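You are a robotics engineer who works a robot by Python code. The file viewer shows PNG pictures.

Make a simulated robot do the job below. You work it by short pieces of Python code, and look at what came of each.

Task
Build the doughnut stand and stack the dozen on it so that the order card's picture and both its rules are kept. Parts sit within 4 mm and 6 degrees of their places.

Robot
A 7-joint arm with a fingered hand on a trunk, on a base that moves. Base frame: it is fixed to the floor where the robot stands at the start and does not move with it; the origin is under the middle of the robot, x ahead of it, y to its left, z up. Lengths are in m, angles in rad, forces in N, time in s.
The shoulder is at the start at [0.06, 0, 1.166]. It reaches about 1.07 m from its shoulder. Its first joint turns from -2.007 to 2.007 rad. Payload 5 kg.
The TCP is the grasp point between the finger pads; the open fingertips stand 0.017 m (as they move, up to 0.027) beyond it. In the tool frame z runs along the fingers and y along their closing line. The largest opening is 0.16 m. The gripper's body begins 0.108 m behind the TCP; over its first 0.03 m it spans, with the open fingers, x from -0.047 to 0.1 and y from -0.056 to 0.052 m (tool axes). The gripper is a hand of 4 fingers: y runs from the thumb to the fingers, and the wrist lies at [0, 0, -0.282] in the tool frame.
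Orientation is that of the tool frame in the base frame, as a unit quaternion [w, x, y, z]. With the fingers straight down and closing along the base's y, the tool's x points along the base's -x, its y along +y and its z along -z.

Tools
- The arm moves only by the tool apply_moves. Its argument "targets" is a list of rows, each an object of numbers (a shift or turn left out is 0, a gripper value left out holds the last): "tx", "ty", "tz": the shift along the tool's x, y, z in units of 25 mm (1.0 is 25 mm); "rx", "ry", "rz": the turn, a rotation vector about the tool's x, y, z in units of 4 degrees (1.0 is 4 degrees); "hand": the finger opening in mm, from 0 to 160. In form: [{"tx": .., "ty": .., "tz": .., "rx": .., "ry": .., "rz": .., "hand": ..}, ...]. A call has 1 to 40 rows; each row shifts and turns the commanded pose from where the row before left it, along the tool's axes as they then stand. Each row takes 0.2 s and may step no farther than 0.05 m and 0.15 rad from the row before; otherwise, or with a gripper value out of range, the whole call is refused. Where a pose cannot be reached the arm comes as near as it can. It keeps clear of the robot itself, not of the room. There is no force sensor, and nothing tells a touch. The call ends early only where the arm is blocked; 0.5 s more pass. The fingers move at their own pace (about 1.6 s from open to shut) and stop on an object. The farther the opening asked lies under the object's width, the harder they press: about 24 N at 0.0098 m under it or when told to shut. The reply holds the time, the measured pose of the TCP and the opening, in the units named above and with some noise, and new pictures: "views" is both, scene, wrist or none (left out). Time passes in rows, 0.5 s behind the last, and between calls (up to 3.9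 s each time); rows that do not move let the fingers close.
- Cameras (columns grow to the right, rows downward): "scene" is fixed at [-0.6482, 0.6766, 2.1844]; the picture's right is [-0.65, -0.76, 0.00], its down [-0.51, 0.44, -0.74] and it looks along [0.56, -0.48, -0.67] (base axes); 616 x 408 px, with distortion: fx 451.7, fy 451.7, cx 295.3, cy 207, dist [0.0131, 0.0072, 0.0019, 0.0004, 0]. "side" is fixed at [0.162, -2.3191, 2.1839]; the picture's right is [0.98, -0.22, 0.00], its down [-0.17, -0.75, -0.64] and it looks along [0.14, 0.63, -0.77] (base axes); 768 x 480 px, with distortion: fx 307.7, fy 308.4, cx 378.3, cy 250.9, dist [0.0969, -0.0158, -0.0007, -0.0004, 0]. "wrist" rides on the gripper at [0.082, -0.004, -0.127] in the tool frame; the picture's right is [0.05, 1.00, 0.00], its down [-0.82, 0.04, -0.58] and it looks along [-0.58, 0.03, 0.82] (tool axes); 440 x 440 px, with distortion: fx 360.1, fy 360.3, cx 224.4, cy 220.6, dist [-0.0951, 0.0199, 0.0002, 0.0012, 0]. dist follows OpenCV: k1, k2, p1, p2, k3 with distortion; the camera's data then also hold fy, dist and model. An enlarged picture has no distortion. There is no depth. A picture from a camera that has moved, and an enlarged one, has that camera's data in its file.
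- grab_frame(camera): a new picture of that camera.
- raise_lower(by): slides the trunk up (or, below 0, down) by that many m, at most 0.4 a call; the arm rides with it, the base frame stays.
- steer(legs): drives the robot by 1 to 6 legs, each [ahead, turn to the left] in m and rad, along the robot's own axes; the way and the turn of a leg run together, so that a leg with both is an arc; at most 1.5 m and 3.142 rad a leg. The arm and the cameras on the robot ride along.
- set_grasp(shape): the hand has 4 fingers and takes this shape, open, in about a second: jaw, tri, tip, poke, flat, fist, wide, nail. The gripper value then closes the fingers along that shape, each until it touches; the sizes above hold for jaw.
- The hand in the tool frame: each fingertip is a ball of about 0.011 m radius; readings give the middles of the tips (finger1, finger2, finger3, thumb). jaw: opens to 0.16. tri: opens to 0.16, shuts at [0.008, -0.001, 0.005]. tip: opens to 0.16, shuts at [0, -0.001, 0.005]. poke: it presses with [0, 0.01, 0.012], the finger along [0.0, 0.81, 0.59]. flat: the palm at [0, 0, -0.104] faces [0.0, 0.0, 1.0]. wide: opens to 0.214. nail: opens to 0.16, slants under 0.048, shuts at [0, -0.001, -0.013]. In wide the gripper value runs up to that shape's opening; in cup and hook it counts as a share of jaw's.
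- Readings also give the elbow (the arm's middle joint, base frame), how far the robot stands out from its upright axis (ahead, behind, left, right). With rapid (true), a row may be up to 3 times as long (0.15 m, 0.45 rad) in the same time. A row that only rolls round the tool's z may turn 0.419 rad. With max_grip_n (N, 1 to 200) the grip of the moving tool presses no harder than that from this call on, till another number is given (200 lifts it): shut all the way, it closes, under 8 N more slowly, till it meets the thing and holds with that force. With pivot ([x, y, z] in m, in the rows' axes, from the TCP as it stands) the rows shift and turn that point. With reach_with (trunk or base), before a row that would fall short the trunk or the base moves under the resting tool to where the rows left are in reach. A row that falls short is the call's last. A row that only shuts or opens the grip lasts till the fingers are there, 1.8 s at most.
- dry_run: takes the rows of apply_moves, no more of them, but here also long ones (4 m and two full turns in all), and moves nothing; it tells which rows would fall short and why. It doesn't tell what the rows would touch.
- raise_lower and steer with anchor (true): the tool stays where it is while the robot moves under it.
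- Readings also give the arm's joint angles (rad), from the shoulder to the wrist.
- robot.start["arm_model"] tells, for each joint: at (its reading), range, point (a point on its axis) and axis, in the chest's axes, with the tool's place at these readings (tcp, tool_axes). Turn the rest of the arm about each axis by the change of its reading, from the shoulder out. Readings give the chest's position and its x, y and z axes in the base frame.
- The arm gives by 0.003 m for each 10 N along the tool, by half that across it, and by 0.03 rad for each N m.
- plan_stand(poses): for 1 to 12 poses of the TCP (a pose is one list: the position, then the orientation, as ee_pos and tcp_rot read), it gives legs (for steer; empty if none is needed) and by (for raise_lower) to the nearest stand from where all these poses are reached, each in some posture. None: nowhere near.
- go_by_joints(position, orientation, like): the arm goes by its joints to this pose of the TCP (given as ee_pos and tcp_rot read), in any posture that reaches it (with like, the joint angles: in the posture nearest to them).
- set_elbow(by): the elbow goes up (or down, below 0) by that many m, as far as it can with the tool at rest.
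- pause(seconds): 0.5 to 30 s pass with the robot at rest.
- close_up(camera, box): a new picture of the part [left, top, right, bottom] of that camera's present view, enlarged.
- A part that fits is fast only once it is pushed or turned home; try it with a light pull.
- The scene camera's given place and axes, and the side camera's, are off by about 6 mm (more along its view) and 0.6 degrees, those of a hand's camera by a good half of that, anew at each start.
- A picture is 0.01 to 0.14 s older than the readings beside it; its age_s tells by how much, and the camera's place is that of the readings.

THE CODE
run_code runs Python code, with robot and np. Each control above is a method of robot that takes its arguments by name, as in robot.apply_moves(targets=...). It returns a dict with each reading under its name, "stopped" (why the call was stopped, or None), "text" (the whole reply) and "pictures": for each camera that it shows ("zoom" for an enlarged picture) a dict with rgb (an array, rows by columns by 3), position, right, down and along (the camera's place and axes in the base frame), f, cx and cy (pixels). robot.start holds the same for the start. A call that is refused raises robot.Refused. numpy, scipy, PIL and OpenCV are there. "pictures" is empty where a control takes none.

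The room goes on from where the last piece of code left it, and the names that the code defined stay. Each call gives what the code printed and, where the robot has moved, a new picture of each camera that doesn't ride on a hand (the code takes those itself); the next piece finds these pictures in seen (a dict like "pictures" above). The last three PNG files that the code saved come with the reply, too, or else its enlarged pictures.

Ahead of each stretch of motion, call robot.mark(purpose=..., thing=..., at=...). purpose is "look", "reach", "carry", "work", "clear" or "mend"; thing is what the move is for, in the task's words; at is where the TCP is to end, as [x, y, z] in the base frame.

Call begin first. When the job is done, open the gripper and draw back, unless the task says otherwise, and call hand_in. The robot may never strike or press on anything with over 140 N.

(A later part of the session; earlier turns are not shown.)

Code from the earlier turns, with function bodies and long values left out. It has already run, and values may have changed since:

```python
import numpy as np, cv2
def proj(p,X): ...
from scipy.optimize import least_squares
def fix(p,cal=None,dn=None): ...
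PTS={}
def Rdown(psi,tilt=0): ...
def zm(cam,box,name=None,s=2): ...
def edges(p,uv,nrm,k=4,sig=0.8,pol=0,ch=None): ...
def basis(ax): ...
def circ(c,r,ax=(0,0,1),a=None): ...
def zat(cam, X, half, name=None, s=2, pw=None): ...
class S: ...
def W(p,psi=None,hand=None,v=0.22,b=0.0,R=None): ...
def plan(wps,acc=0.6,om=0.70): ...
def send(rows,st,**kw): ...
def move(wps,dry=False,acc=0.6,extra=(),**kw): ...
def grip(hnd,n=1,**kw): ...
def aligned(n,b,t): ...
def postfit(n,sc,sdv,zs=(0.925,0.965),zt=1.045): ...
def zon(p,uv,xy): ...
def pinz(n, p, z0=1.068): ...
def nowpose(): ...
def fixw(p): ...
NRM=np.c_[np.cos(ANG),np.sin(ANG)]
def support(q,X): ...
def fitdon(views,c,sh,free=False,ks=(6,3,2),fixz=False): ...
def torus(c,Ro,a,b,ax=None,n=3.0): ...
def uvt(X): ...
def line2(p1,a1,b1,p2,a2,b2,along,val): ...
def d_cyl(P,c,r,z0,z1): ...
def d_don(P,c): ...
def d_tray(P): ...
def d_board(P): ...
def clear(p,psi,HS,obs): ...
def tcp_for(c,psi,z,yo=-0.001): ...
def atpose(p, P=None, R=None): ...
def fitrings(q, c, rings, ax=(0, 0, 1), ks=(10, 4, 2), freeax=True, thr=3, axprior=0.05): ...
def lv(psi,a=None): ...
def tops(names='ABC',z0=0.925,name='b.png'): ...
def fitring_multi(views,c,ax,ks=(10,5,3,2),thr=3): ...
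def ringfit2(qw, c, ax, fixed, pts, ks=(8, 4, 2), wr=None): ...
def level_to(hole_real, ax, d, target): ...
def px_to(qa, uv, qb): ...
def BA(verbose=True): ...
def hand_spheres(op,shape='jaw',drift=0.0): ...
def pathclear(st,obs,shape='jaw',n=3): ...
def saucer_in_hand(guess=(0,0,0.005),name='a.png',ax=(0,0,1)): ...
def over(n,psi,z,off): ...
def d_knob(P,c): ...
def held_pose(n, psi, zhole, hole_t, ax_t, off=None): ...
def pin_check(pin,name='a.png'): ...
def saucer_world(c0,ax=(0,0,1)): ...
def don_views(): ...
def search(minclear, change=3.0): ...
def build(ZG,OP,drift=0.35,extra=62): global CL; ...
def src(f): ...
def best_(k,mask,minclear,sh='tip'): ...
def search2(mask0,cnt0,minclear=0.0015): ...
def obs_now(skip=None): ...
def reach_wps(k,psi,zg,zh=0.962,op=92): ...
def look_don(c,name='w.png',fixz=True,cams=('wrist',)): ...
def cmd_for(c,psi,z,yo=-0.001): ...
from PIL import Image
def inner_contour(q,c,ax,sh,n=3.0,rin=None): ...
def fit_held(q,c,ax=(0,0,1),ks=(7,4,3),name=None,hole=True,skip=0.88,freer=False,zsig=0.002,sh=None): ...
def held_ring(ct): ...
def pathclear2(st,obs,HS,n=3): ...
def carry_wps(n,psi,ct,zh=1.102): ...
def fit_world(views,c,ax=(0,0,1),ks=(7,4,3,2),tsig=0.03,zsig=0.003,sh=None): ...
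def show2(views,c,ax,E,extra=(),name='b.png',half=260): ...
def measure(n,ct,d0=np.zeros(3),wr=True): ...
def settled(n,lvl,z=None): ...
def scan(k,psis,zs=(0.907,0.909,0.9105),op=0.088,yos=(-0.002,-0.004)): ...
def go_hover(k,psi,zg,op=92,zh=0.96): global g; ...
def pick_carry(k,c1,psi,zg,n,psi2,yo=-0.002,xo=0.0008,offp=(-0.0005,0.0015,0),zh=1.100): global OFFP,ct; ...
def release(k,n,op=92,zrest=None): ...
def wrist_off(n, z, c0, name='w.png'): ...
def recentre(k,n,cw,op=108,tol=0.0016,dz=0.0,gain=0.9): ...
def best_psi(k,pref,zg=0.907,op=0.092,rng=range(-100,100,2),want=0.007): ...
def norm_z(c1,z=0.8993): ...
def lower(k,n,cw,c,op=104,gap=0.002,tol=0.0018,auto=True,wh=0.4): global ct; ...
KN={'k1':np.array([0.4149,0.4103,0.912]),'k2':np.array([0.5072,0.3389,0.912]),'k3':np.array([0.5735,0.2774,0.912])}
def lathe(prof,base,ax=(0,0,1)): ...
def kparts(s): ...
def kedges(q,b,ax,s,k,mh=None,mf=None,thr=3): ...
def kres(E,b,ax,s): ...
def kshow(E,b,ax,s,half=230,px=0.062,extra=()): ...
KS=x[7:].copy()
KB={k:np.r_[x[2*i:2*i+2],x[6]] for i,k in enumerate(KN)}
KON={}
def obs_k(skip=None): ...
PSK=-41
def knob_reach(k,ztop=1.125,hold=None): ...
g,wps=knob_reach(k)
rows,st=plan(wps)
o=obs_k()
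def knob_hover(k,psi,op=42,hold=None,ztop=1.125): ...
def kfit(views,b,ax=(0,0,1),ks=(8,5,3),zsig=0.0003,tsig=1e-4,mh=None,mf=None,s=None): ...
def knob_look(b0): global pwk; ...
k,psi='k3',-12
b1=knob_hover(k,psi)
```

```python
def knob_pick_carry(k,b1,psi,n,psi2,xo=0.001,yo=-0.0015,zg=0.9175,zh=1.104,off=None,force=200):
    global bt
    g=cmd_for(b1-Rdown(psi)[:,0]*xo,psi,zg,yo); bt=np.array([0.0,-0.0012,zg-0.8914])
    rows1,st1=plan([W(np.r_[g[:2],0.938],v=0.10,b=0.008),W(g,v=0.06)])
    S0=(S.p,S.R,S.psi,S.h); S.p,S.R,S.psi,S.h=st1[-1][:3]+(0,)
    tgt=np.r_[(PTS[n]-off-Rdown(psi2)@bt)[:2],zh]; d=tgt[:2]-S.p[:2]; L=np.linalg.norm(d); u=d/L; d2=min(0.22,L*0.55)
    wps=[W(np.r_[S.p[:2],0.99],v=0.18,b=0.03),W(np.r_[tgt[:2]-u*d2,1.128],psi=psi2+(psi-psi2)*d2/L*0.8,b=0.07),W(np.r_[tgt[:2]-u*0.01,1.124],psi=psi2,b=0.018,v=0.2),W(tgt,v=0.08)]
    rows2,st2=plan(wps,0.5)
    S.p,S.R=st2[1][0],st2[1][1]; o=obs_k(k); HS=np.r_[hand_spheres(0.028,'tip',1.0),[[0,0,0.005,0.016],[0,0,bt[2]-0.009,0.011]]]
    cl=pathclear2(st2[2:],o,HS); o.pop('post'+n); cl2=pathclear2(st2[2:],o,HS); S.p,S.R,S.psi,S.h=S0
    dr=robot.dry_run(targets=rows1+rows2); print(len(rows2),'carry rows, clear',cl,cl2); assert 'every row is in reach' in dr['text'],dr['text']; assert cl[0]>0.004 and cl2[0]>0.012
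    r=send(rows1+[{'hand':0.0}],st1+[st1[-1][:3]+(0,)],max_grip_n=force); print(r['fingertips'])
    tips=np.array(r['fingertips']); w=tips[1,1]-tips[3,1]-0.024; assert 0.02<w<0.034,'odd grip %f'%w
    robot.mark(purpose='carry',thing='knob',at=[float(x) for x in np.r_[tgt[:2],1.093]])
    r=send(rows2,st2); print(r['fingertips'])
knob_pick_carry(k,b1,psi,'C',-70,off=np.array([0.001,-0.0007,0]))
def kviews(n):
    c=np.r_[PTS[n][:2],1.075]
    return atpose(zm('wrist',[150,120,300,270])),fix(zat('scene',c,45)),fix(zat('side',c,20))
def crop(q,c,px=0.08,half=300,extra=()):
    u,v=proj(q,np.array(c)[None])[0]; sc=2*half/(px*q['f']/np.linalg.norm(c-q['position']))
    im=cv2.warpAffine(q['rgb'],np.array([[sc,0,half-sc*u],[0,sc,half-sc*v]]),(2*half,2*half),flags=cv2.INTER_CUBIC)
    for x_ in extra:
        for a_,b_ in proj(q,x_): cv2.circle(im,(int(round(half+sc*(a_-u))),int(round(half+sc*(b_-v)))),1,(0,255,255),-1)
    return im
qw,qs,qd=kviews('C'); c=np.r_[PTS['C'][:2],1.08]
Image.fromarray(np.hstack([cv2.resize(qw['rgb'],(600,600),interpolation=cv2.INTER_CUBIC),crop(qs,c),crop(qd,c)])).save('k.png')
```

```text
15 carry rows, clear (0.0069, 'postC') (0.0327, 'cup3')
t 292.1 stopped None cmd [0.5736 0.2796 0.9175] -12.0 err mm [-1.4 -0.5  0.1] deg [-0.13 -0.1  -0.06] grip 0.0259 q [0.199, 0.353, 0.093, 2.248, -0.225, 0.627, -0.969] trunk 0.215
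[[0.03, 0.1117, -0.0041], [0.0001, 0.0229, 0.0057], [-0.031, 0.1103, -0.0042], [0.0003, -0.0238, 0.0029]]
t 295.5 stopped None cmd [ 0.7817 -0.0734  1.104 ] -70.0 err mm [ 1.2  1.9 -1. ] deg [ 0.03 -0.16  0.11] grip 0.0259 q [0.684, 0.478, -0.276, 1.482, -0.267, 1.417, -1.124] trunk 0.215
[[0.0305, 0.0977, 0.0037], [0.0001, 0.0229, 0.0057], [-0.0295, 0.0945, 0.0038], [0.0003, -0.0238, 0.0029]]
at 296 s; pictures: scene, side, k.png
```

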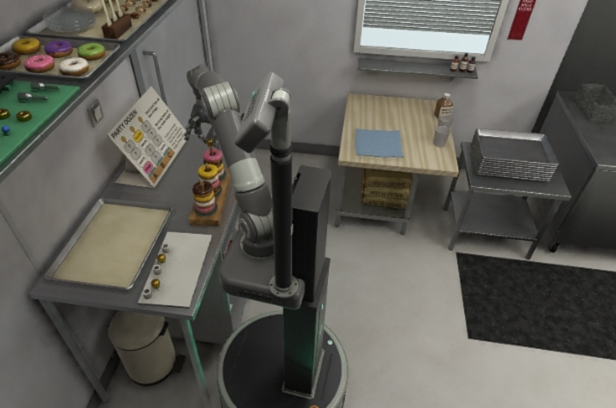

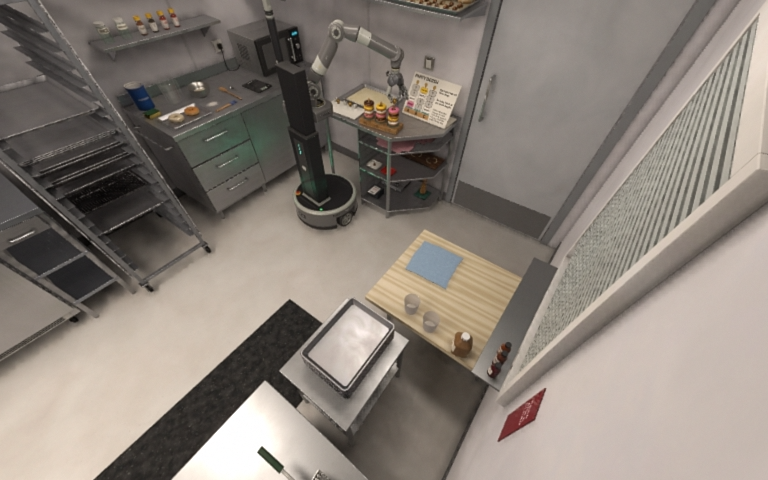

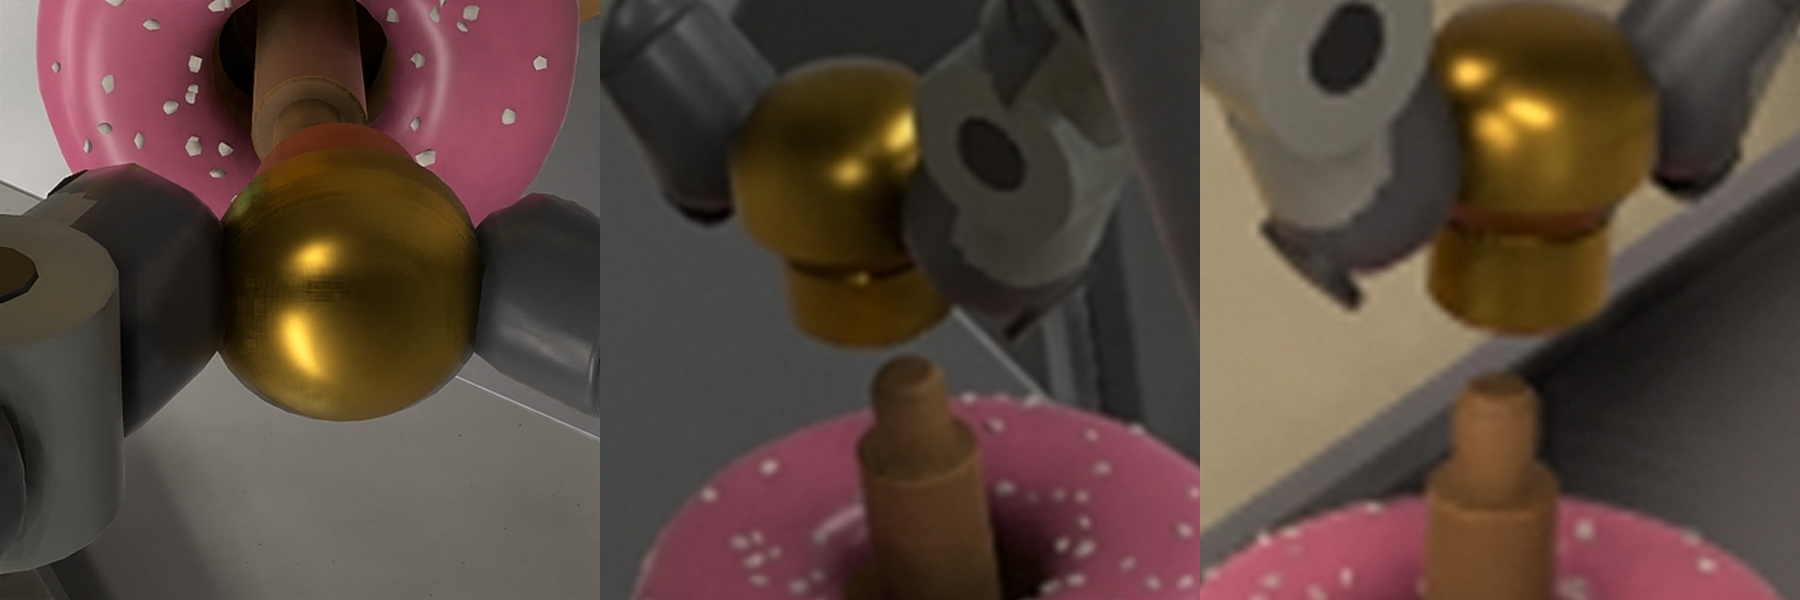

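```python
def post_xy(views,xy0,zs=(1.044,1.053),ks=(5,3,2),r=0.008):
    xy=np.array(xy0[:2],float); z=np.linspace(*zs,10)
    def sil(q,xy):
        C=np.c_[np.tile(xy,(len(z),1)),z]; d=C-q['position']; t=np.cross(d,[0,0,1.]); t/=np.linalg.norm(t,axis=1)[:,None]
        a,b=proj(q,C+r*t),proj(q,C-r*t); n=(a-b)/np.linalg.norm(a-b,axis=1)[:,None]; return np.r_[a,b],np.r_[n,-n]
    for k in ks:
        E=[]
        for q in views:
            P,N=sil(q,xy); e,st=edges(q,P,N,k); E.append((q,e,N,st>2))
        so=least_squares(lambda x:np.concatenate([((e-sil(q,x)[0])*N).sum(1)[ok] for q,e,N,ok in E]),xy,loss='soft_l1',f_scale=0.5,x_scale=1e-3); xy=so.x
    return xy,float(np.median(np.abs(so.fun)))
def knob_measure(n,b0=None,name='k.png',wrist=True,zs=(1.044,1.053),tsig=0.05,ks=(9,5,3)):
    global qw,qs,qd
    qw,qs,qd=kviews(n); bc=S.p+S.R@bt
    pxy,pres=post_xy([qs,qd],PTS[n],zs=zs)
    bw,axw,Ew,resw=kfit([qw],bc,ks=(14,8,4,3),zsig=0.0007,tsig=0.05,mh=[np.abs(NRM[:,0])<0.85])
    b,ax,E,res=kfit([qs,qd],bc+[0.002,0.001,0] if b0 is None else b0,ks=ks,zsig=0.005,tsig=tsig)
    print('post top vs hole mm',np.round((pxy-PTS[n][:2])*1e3,1),round(pres,2))
    print('wrist: base in tool',np.round(S.R.T@(bw-S.p)*1e3,1),'lean (base xy) deg',np.round(np.degrees(axw[:2]),1),round(resw,2))
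    print('fixed: base-post mm',np.round((b[:2]-pxy)*1e3,1),'z',round(b[2],4),'lean',np.round(np.degrees(ax[:2]),1),round(res,2),'real-cmd',np.round((b-bw)*1e3,1))
    ex=[circ(np.r_[pxy,1.057],0.008),circ(np.r_[pxy,1.068],0.0035)]
    Image.fromarray(np.hstack([kshow(Ew,bw,axw,KS,half=290,px=0.07),kshow(E,b-[0,0,0],ax,KS,half=290,px=0.09,extra=ex)])).save(name)
    return b,ax,pxy,bw,axw
b,ax,pxy,bw,axw=knob_measure('C')
```

```text
post top vs hole mm [0.3 0.5] 0.22
wrist: base in tool [ 1.7  0.4 23.9] lean (base xy) deg [ 1.6 -0.3] 0.36
fixed: base-post mm [2.9 2. ] z 1.0792 lean [-0.3 -0.2] 0.26 real-cmd [ 3.3 -0.3 -0.9]
at 296 s; pictures: k.png
```

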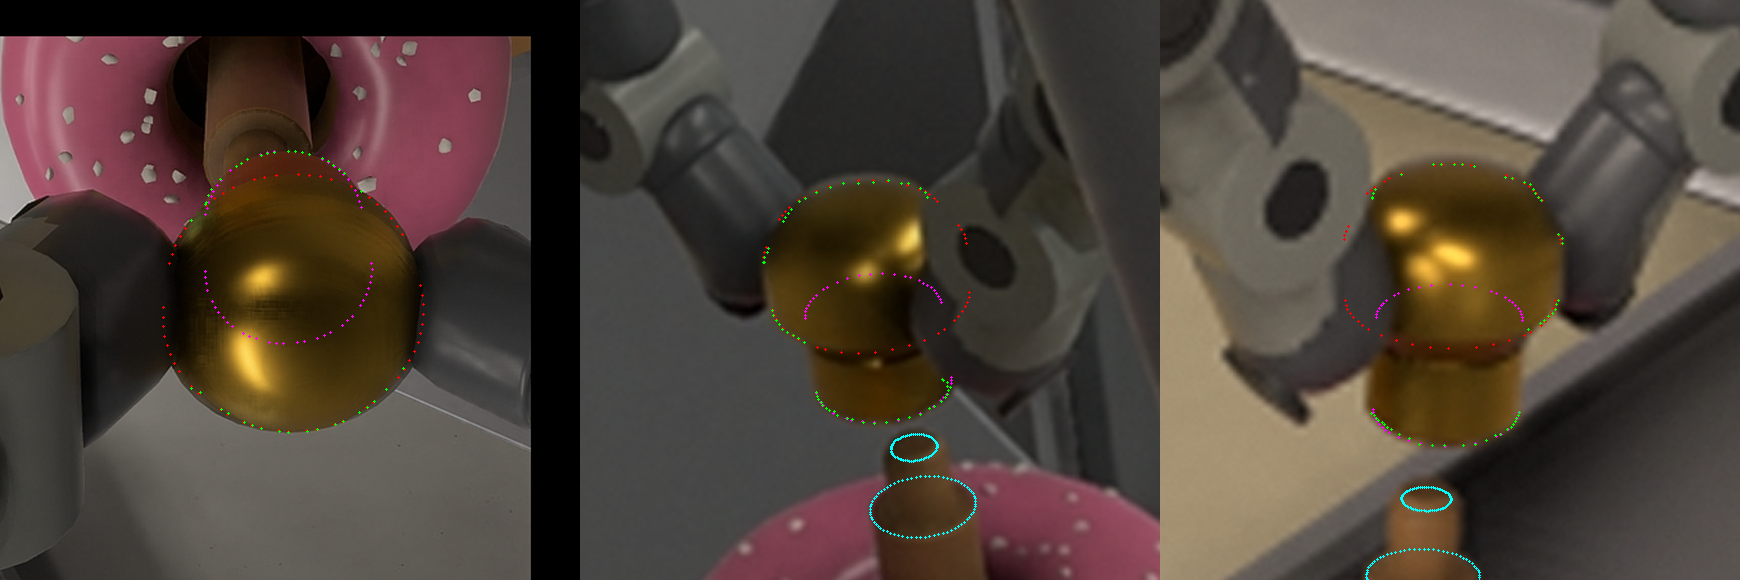

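```python
bt=S.R.T@(bw-S.p)
d=(pxy-b[:2])*0.8
r=move([W(S.p+np.r_[d,-0.004],v=0.02,b=0.001),W(S.p+np.r_[d,-0.0075],v=0.015)])
b,ax,pxy,bw,axw=knob_measure('C',b0=np.r_[pxy,b[2]-0.0075])
```

```text
t 296.4 stopped None cmd [ 0.7794 -0.075   1.0965] -70.0 err mm [ 1.   1.8 -0.8] deg [-0.04 -0.25  0.11] grip 0.0259 q [0.686, 0.478, -0.276, 1.503, -0.257, 1.389, -1.121] trunk 0.215
post top vs hole mm [0.2 0.6] 0.25
wrist: base in tool [ 1.9  0.5 23.5] lean (base xy) deg [ 1.3 -0.1] 0.36
fixed: base-post mm [ 0.  -0.5] z 1.072 lean [-0.2 -0.3] 0.25 real-cmd [ 2.6 -1.4 -1. ]
at 296 s; pictures: scene, side, k.png
```

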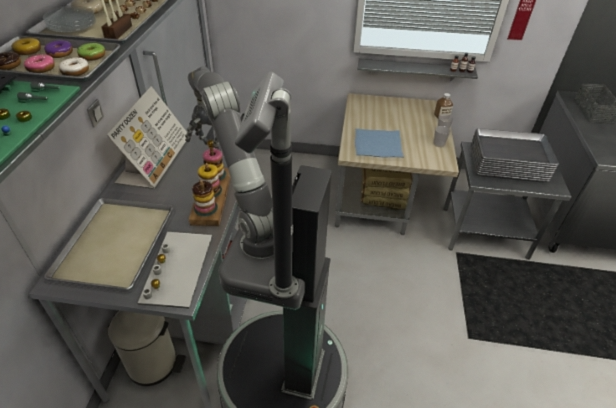

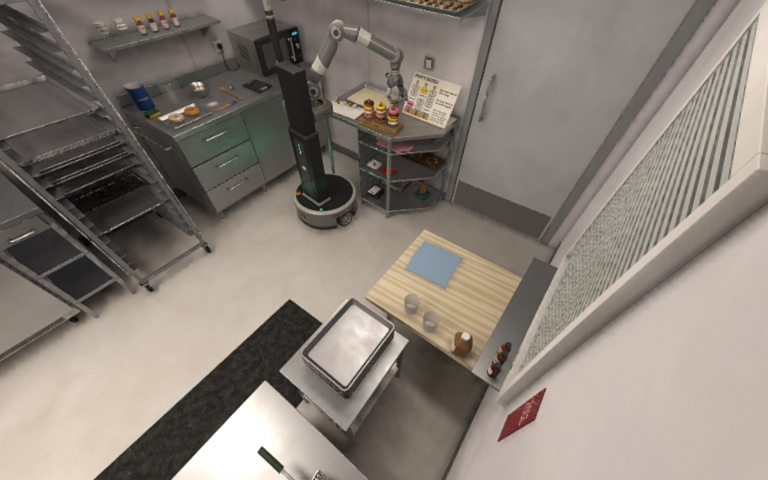

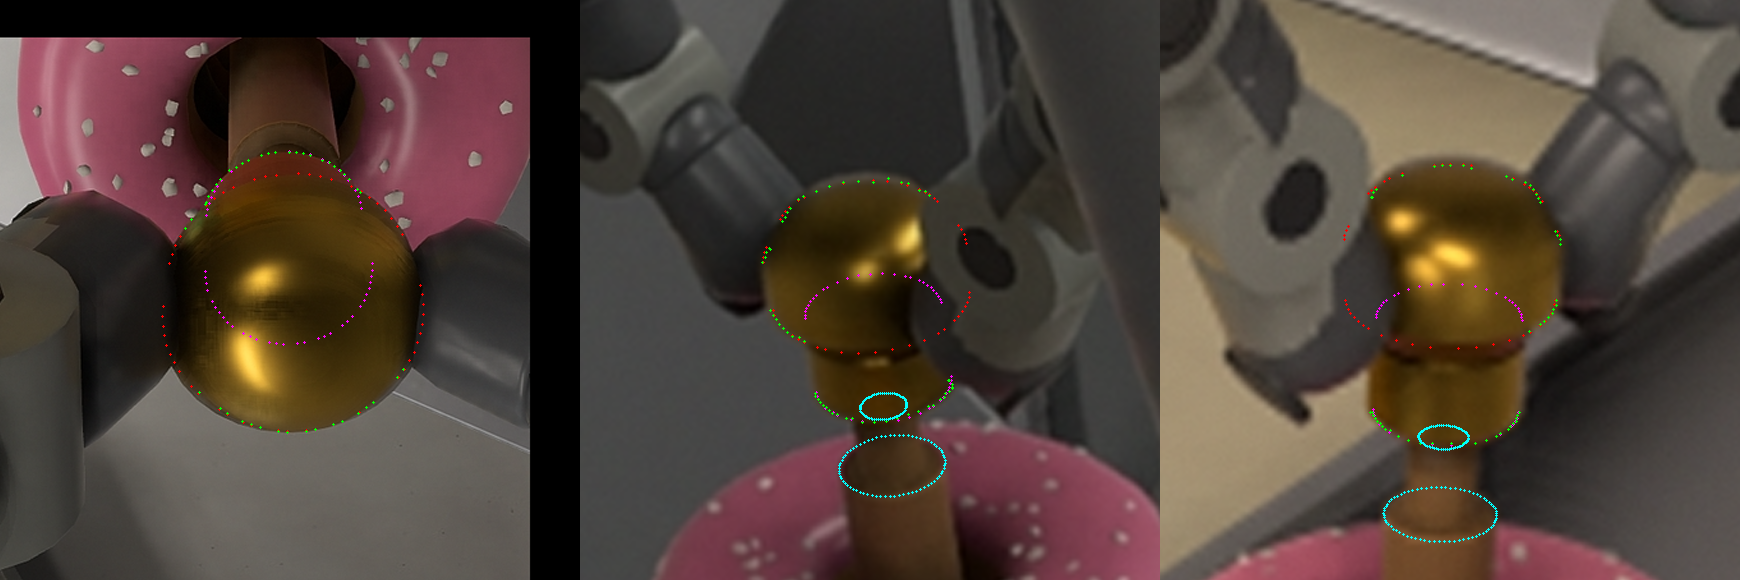

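```python
robot.mark(purpose='work',thing='knob',at=[float(x) for x in S.p+[0,0,-0.018]])
r=move([W(S.p+[0,0.0002,-0.0145],v=0.015)]); print(r['fingertips'])
b,ax,pxy,bw,axw=knob_measure('C',b0=np.r_[pxy,1.060],zs=(1.040,1.047),ks=(12,6,3))
```

```text
t 297.7 stopped None cmd [ 0.7794 -0.0748  1.082 ] -70.0 err mm [0.  1.3 0.5] deg [-0.04 -0.25  0.11] grip 0.0259 q [0.688, 0.487, -0.272, 1.525, -0.239, 1.349, -1.108] trunk 0.215
[[0.0305, 0.0977, 0.0037], [0.0001, 0.0229, 0.0057], [-0.0295, 0.0945, 0.0038], [0.0003, -0.0238, 0.0029]]
post top vs hole mm [-0.2  0.7] 0.21
wrist: base in tool [ 1.9  0.6 23.1] lean (base xy) deg [0.9 0.2] 0.44
fixed: base-post mm [-0.2  0. ] z 1.0584 lean [0.8 0.4] 0.22 real-cmd [ 1.9 -1.  -0.5]
at 298 s; pictures: scene, side, k.png
```

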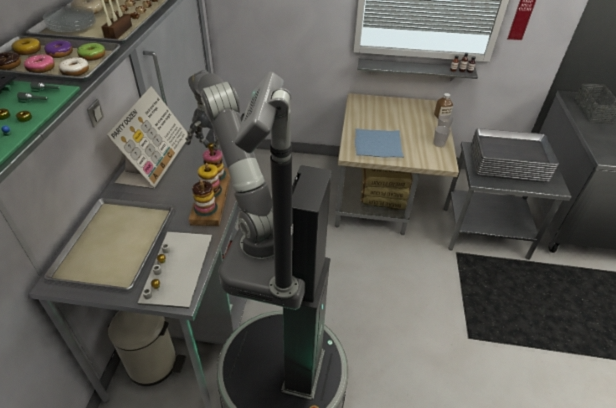

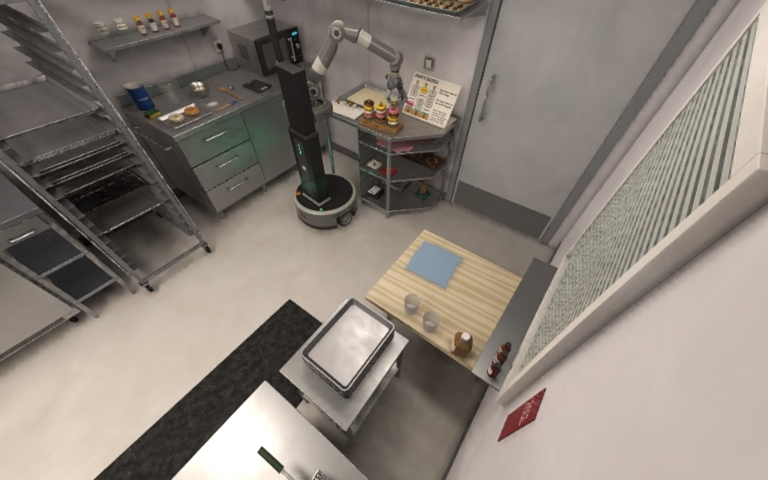

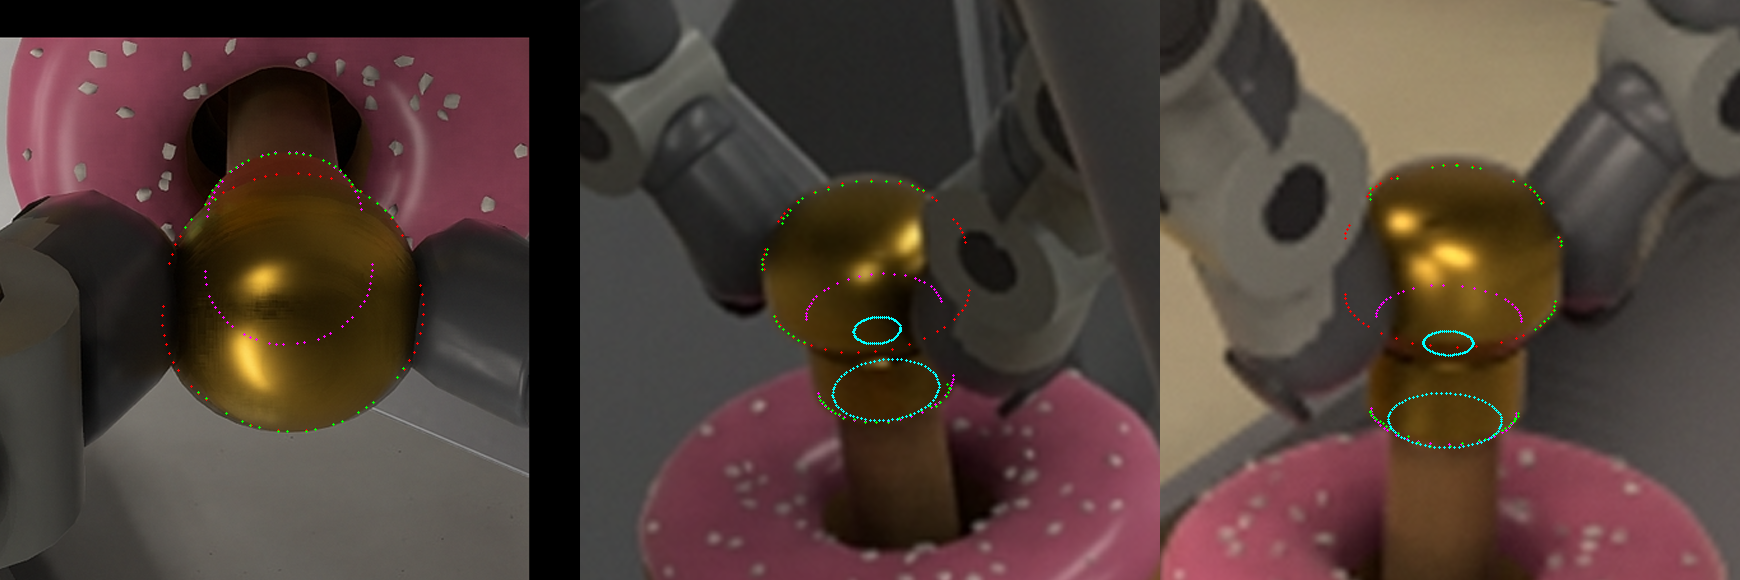

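```python
z_touch=S.p[2]
r=move([W(S.p+[0,0,-0.007],v=0.01)]); print(r['fingertips'])
b,ax,pxy,bw,axw=knob_measure('C',b0=np.r_[pxy,1.0575],zs=(1.040,1.047),ks=(8,5,3))
```

```text
t 298.9 stopped None cmd [ 0.7794 -0.0748  1.075 ] -70.0 err mm [1.  1.6 5.7] deg [-0.1  -0.35  0.2 ] grip 0.0268 q [0.686, 0.492, -0.272, 1.522, -0.239, 1.347, -1.107] trunk 0.215
[[0.0305, 0.0977, 0.0037], [-0.0002, 0.0233, 0.0052], [-0.0295, 0.0945, 0.0038], [0.0003, -0.0238, 0.0029]]
post top vs hole mm [0.1 1. ] 0.19
wrist: base in tool [ 1.9  0.8 22.3] lean (base xy) deg [ 0.1 -0. ] 0.43
fixed: base-post mm [0.2 0. ] z 1.0576 lean [-0.3  0.3] 0.27 real-cmd [ 2.3 -0.8  4.9]
at 299 s; pictures: scene, side, k.png
```

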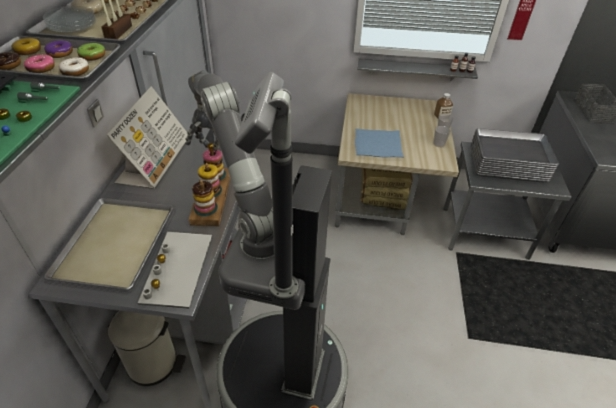

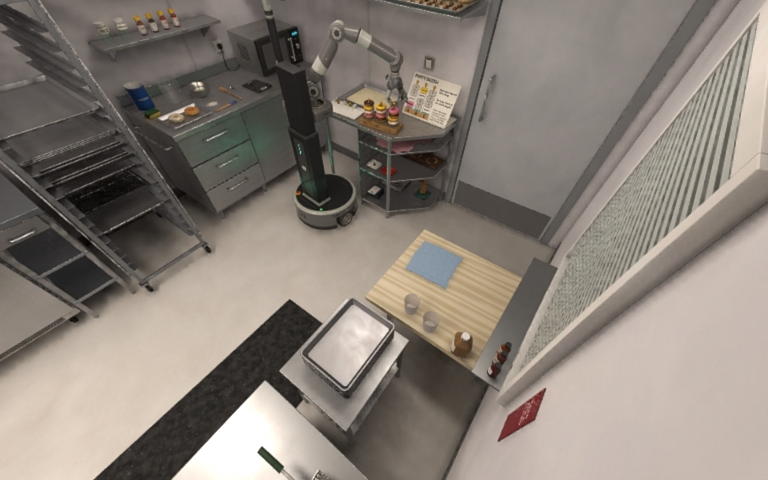

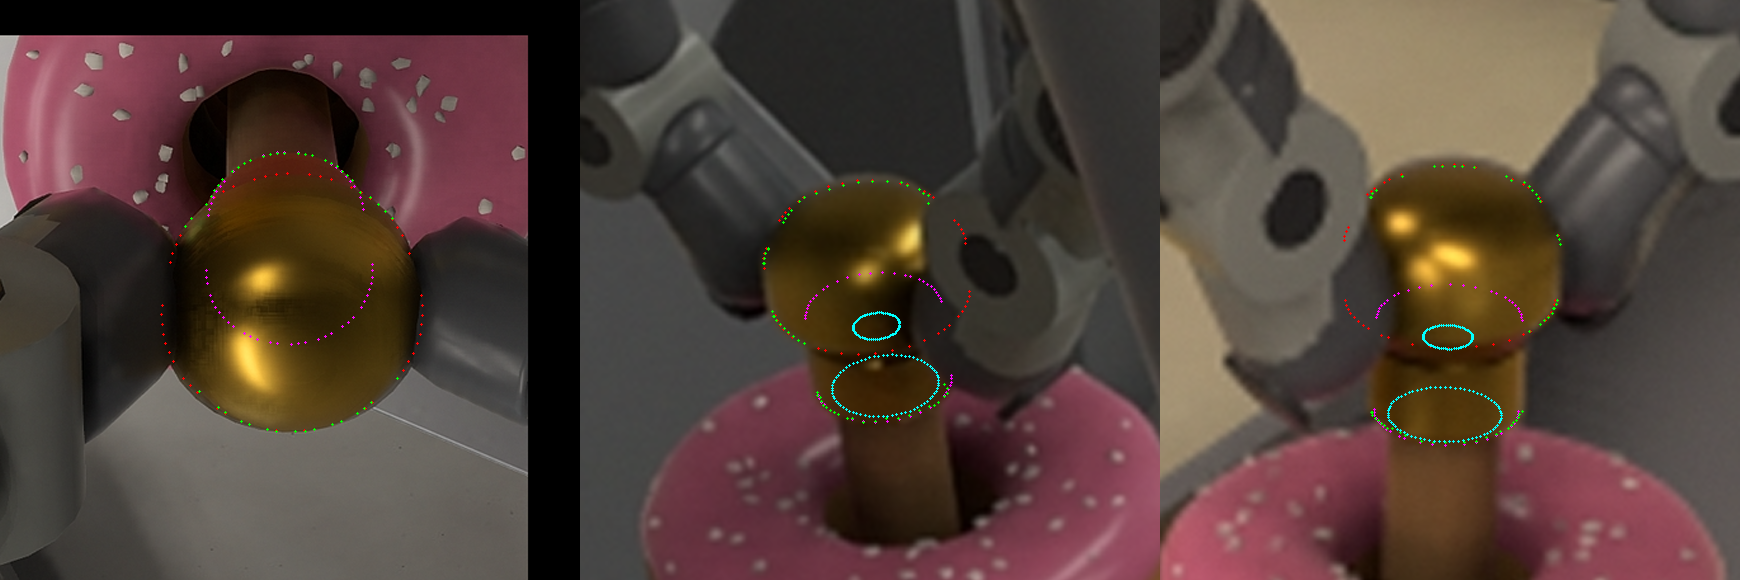

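```python
def rect(q,xy,z0,z1,w=0.03,s=20000):
    # resample on the vertical plane through the post axis, facing the camera
    d=np.r_[xy,0]-q['position']; t=np.cross(d,[0,0,1.]); t/=np.linalg.norm(t)
    a=np.arange(-w/2,w/2,1/s); z=np.arange(z1,z0,-1/s); A,Zz=np.meshgrid(a,z)
    X=np.r_[xy,0]+A[...,None]*t+Zz[...,None]*np.array([0,0,1.]); uv=proj(q,X.reshape(-1,3)).reshape(*A.shape,2).astype(np.float32)
    im=cv2.remap(q['rgb'],uv[...,0],uv[...,1],cv2.INTER_CUBIC); im=np.clip(im*1.6,0,255).astype(np.uint8)
    for zz in np.arange(1.045,z1,0.005):
        y=int(round((z1-zz)*s)); cv2.line(im,(0,y),(25,y),(255,255,255),1); cv2.putText(im,f'{zz:.3f}',(28,y+4),0,0.4,(255,255,255),1)
    el=np.arctan2(q['position'][2]-1.057,np.linalg.norm(d[:2])); return im,el
def avg(cam,c,hf,n=6):
    qs_=[zat(cam,c,hf) for _ in range(n)]; q=dict(qs_[0]); q['rgb']=np.mean([x['rgb'] for x in qs_],0).astype(np.uint8); return fix(q)
def compare(name='k.png',z1=1.075):
    rows=[]
    for cam,hf in (('side',20),('scene',45)):
        row=[]
        for n in 'ABC':
            q=avg(cam,np.r_[PTS[n][:2],1.06],hf); im,el=rect(q,PTS[n][:2],1.043,z1); row.append(im); print(cam,n,round(np.degrees(el),1),'tan',round(np.tan(el),3))
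        rows.append(np.hstack(row))
    Image.fromarray(np.vstack(rows)).save(name)
compare()
```

```text
side A 24.9 tan 0.464
side B 25.4 tan 0.475
side C 25.9 tan 0.485
scene A 38.8 tan 0.805
scene B 36.8 tan 0.749
scene C 35.0 tan 0.699
at 299 s; pictures: k.png
```

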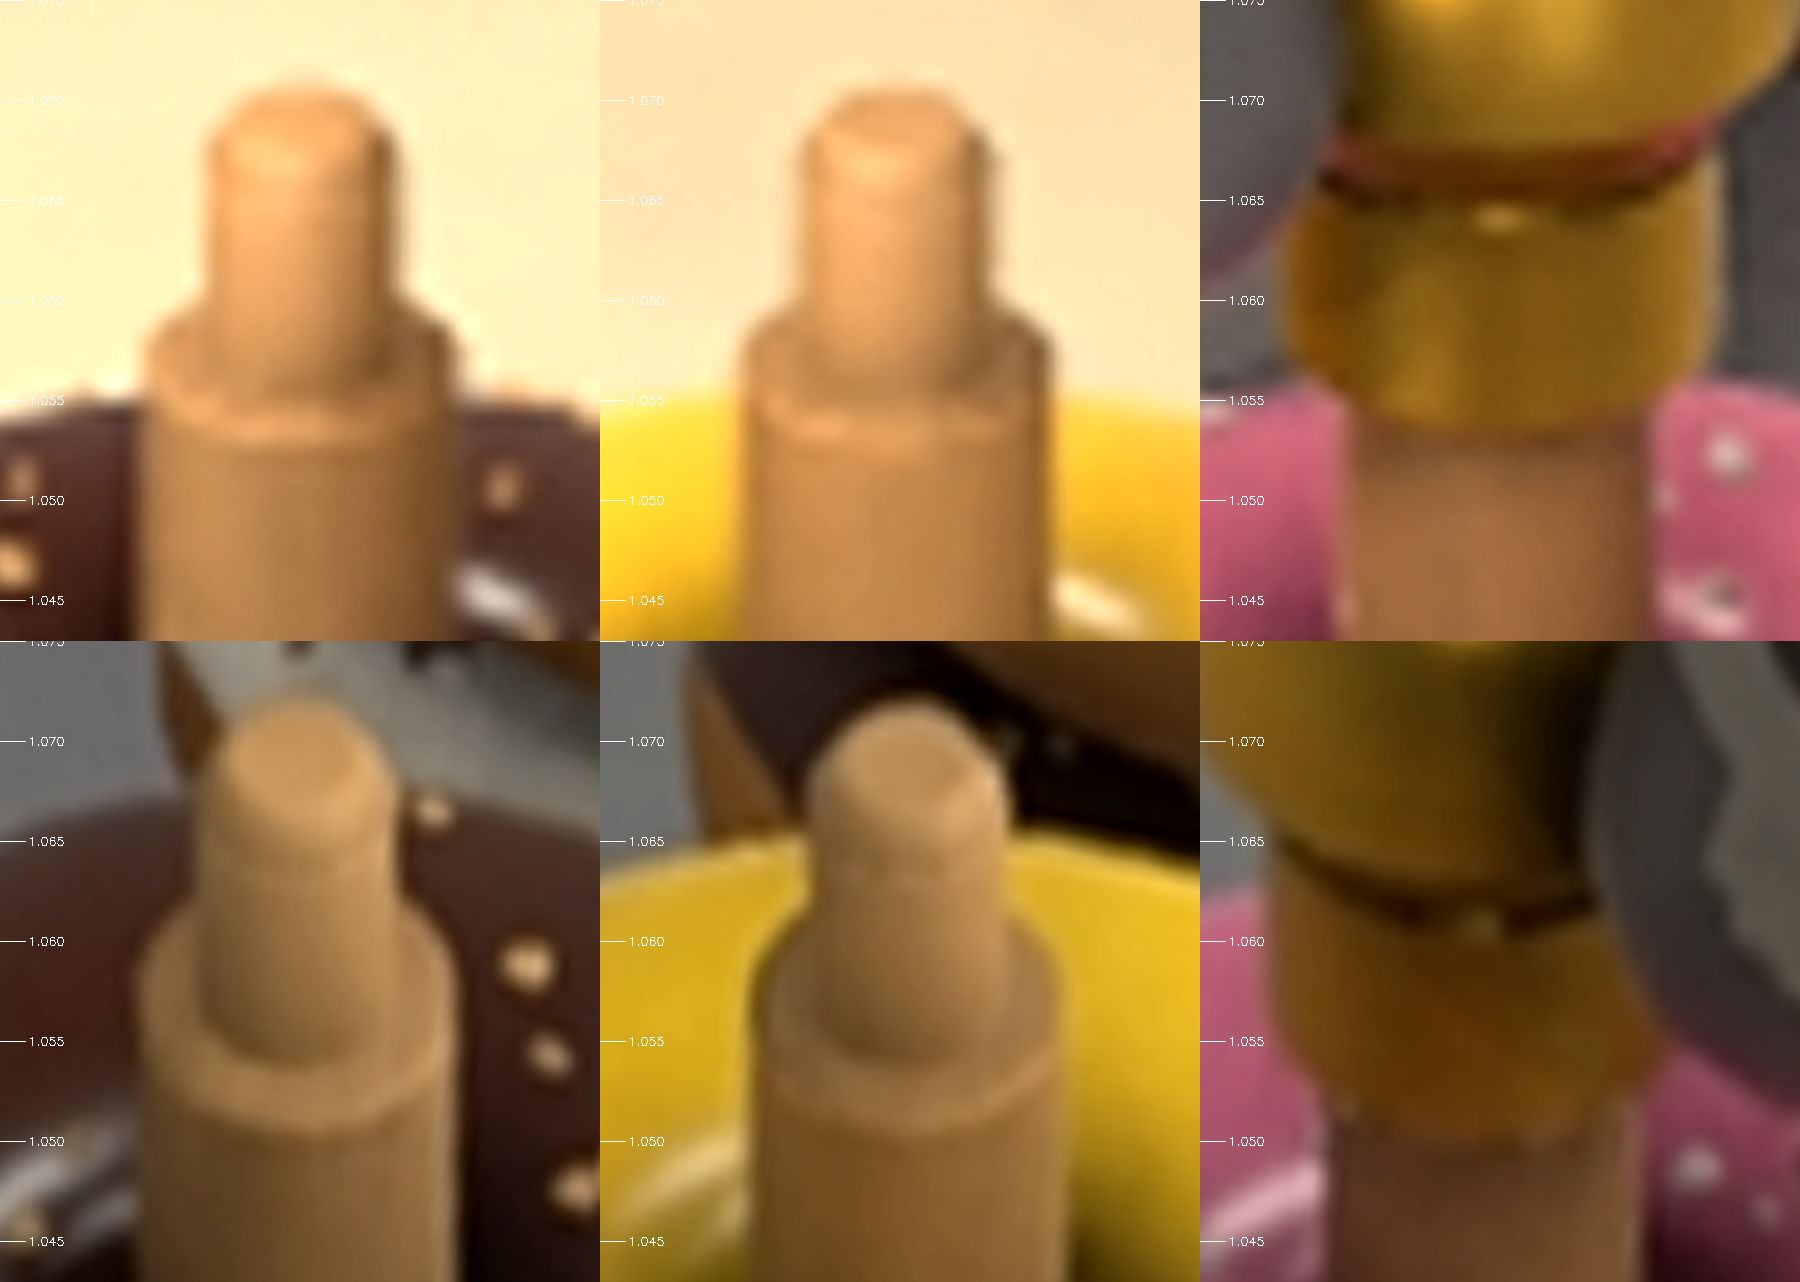

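```python
robot.mark(purpose='work',thing='knob',at=[float(x) for x in np.r_[S.p[:2],z_touch+0.004]])
r=move([W(np.r_[S.p[:2],z_touch+0.004],v=0.02)]); print(r['fingertips'])
b,ax,pxy,bw,axw=knob_measure('C',b0=np.r_[pxy,1.0615],zs=(1.040,1.047),ks=(8,5,3))
compare('c.png')
```

```text
t 299.8 stopped None cmd [ 0.7794 -0.0748  1.086 ] -70.0 err mm [ 0.4 -0.3 -0.9] deg [ 0.03 -0.16  0.2 ] grip 0.0264 q [0.688, 0.487, -0.274, 1.517, -0.248, 1.367, -1.114] trunk 0.215
[[0.0305, 0.0977, 0.0037], [-0.0002, 0.0233, 0.0052], [-0.0295, 0.0945, 0.0038], [0.0003, -0.0238, 0.0029]]
post top vs hole mm [-0.6  0. ] 0.22
wrist: base in tool [ 1.9  0.8 23. ] lean (base xy) deg [-0.3 -0.1] 0.34
fixed: base-post mm [-0.1 -0.2] z 1.0608 lean [-0.1  0.6] 0.27 real-cmd [ 1.4 -1.9 -2.1]
side A 24.9 tan 0.464
side B 25.4 tan 0.475
side C 25.9 tan 0.485
scene A 38.8 tan 0.805
scene B 36.8 tan 0.749
scene C 35.0 tan 0.699
at 300 s; pictures: scene, side, k.png, c.png
```

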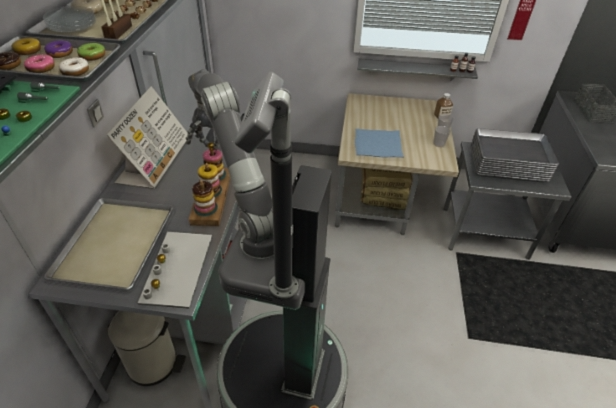

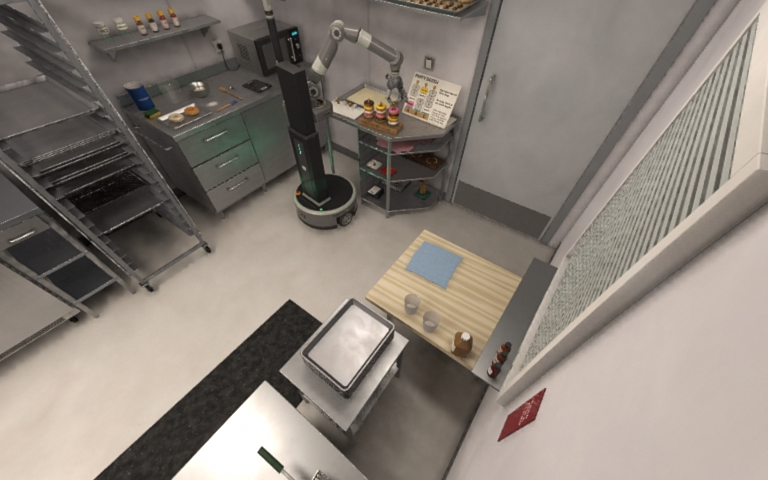

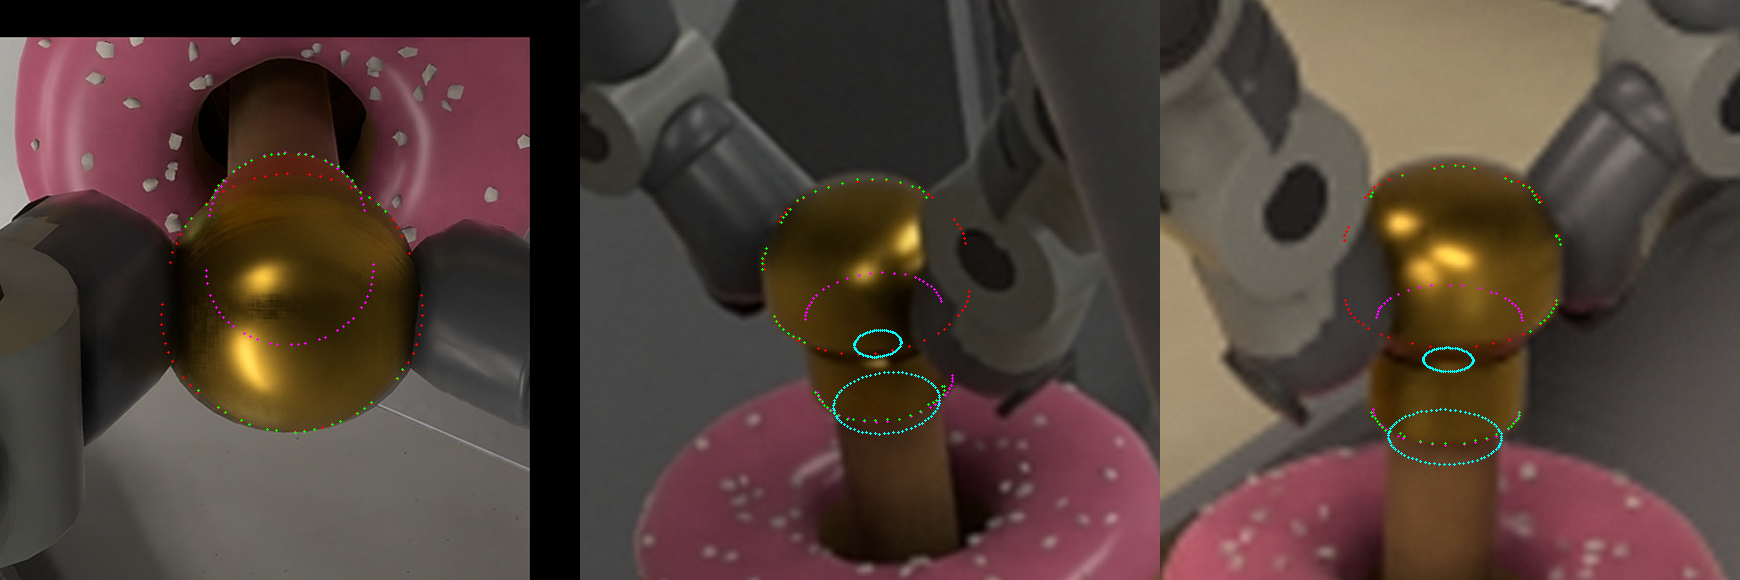

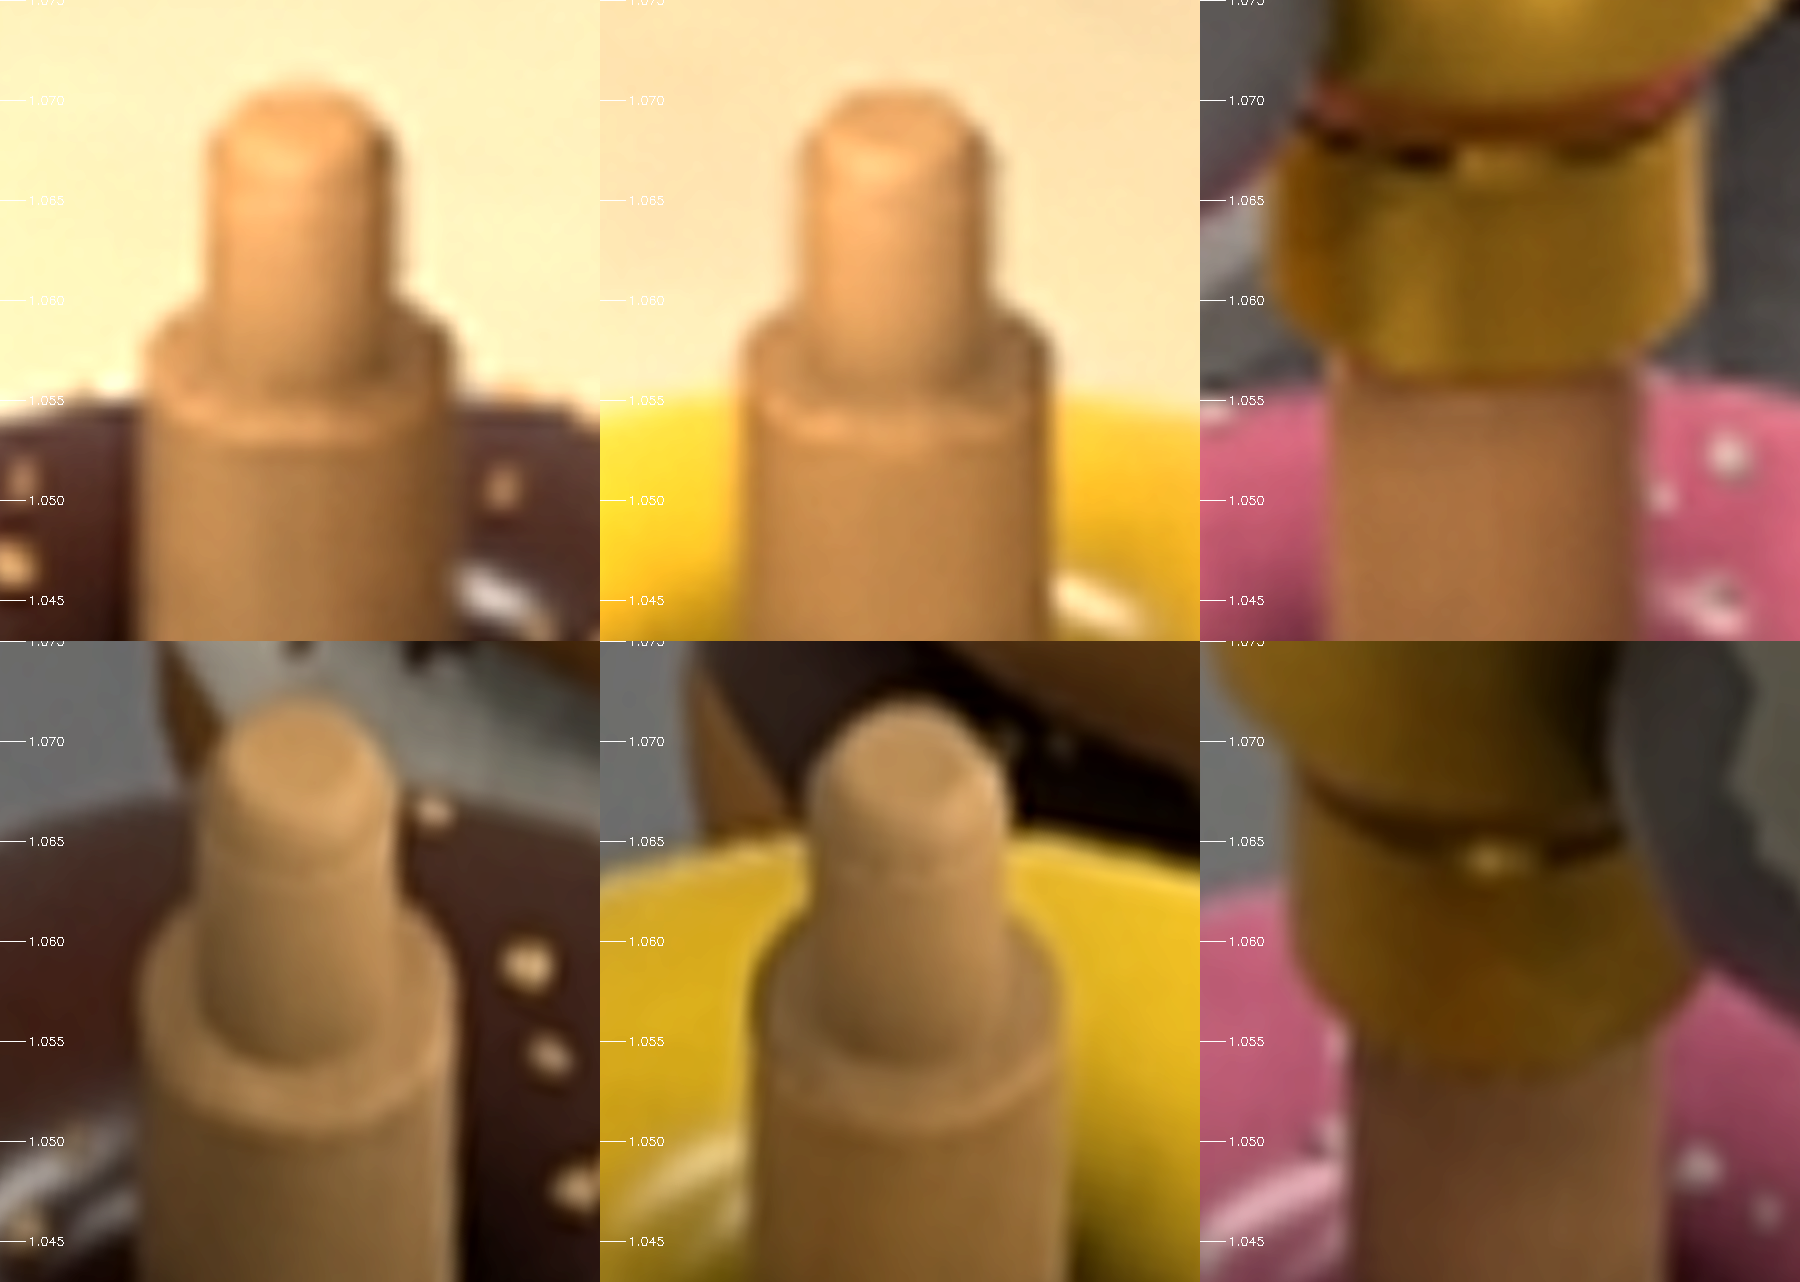

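```python
def seat_release(n,z_touch,op=48):
    robot.mark(purpose='work',thing='knob',at=[float(x) for x in np.r_[S.p[:2],z_touch-0.0015]])
    r=move([W(np.r_[S.p[:2],z_touch-0.0015],v=0.015)])
    robot.mark(purpose='clear',thing='knob',at=[float(x) for x in S.p])
    r=grip(op)
    qw,qs,qd=kviews(n); pxy,pres=post_xy([qs,qd],PTS[n],zs=(1.040,1.047))
    b,ax,E,res=kfit([qs,qd],np.r_[pxy,1.058],ks=(8,5,3),zsig=0.005,tsig=0.05)
    print('post top vs hole',np.round((pxy-PTS[n][:2])*1e3,1),'knob',np.round((b-PTS[n])[:2]*1e3,1),'z',round(b[2],4),'lean',np.round(np.degrees(ax[:2]),1),round(res,2))
    Image.fromarray(np.hstack([cv2.resize(qw['rgb'],(580,580),interpolation=cv2.INTER_CUBIC),kshow(E,b,ax,KS,half=290,px=0.09)])).save('k.png')
seat_release('C',z_touch); KON['k3']='C'
```

```text
t 300.5 stopped None cmd [ 0.7794 -0.0748  1.0805] -70.0 err mm [ 0.  -0.1  0.6] deg [ 0.03 -0.16  0.2 ] grip 0.0264 q [0.689, 0.492, -0.272, 1.52, -0.243, 1.356, -1.114] trunk 0.215
t 302.0 stopped None cmd [ 0.7794 -0.0748  1.0805] -70.0 err mm [-0.7 -0.4  0.6] deg [-0.03  0.16  0.11] grip 0.0483 q [0.689, 0.494, -0.274, 1.52, -0.244, 1.358, -1.112] trunk 0.215
tips [[0.0301, 0.1246, -0.0135], [-0.0006, 0.0351, 0.0056], [-0.0296, 0.1234, -0.014], [-0.0001, -0.0361, 0.0041]]
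post top vs hole [-0.4  0.1] knob [-0.3  0.2] z 1.0577 lean [0.2 0.1] 0.28
at 302 s; pictures: scene, side, k.png
```

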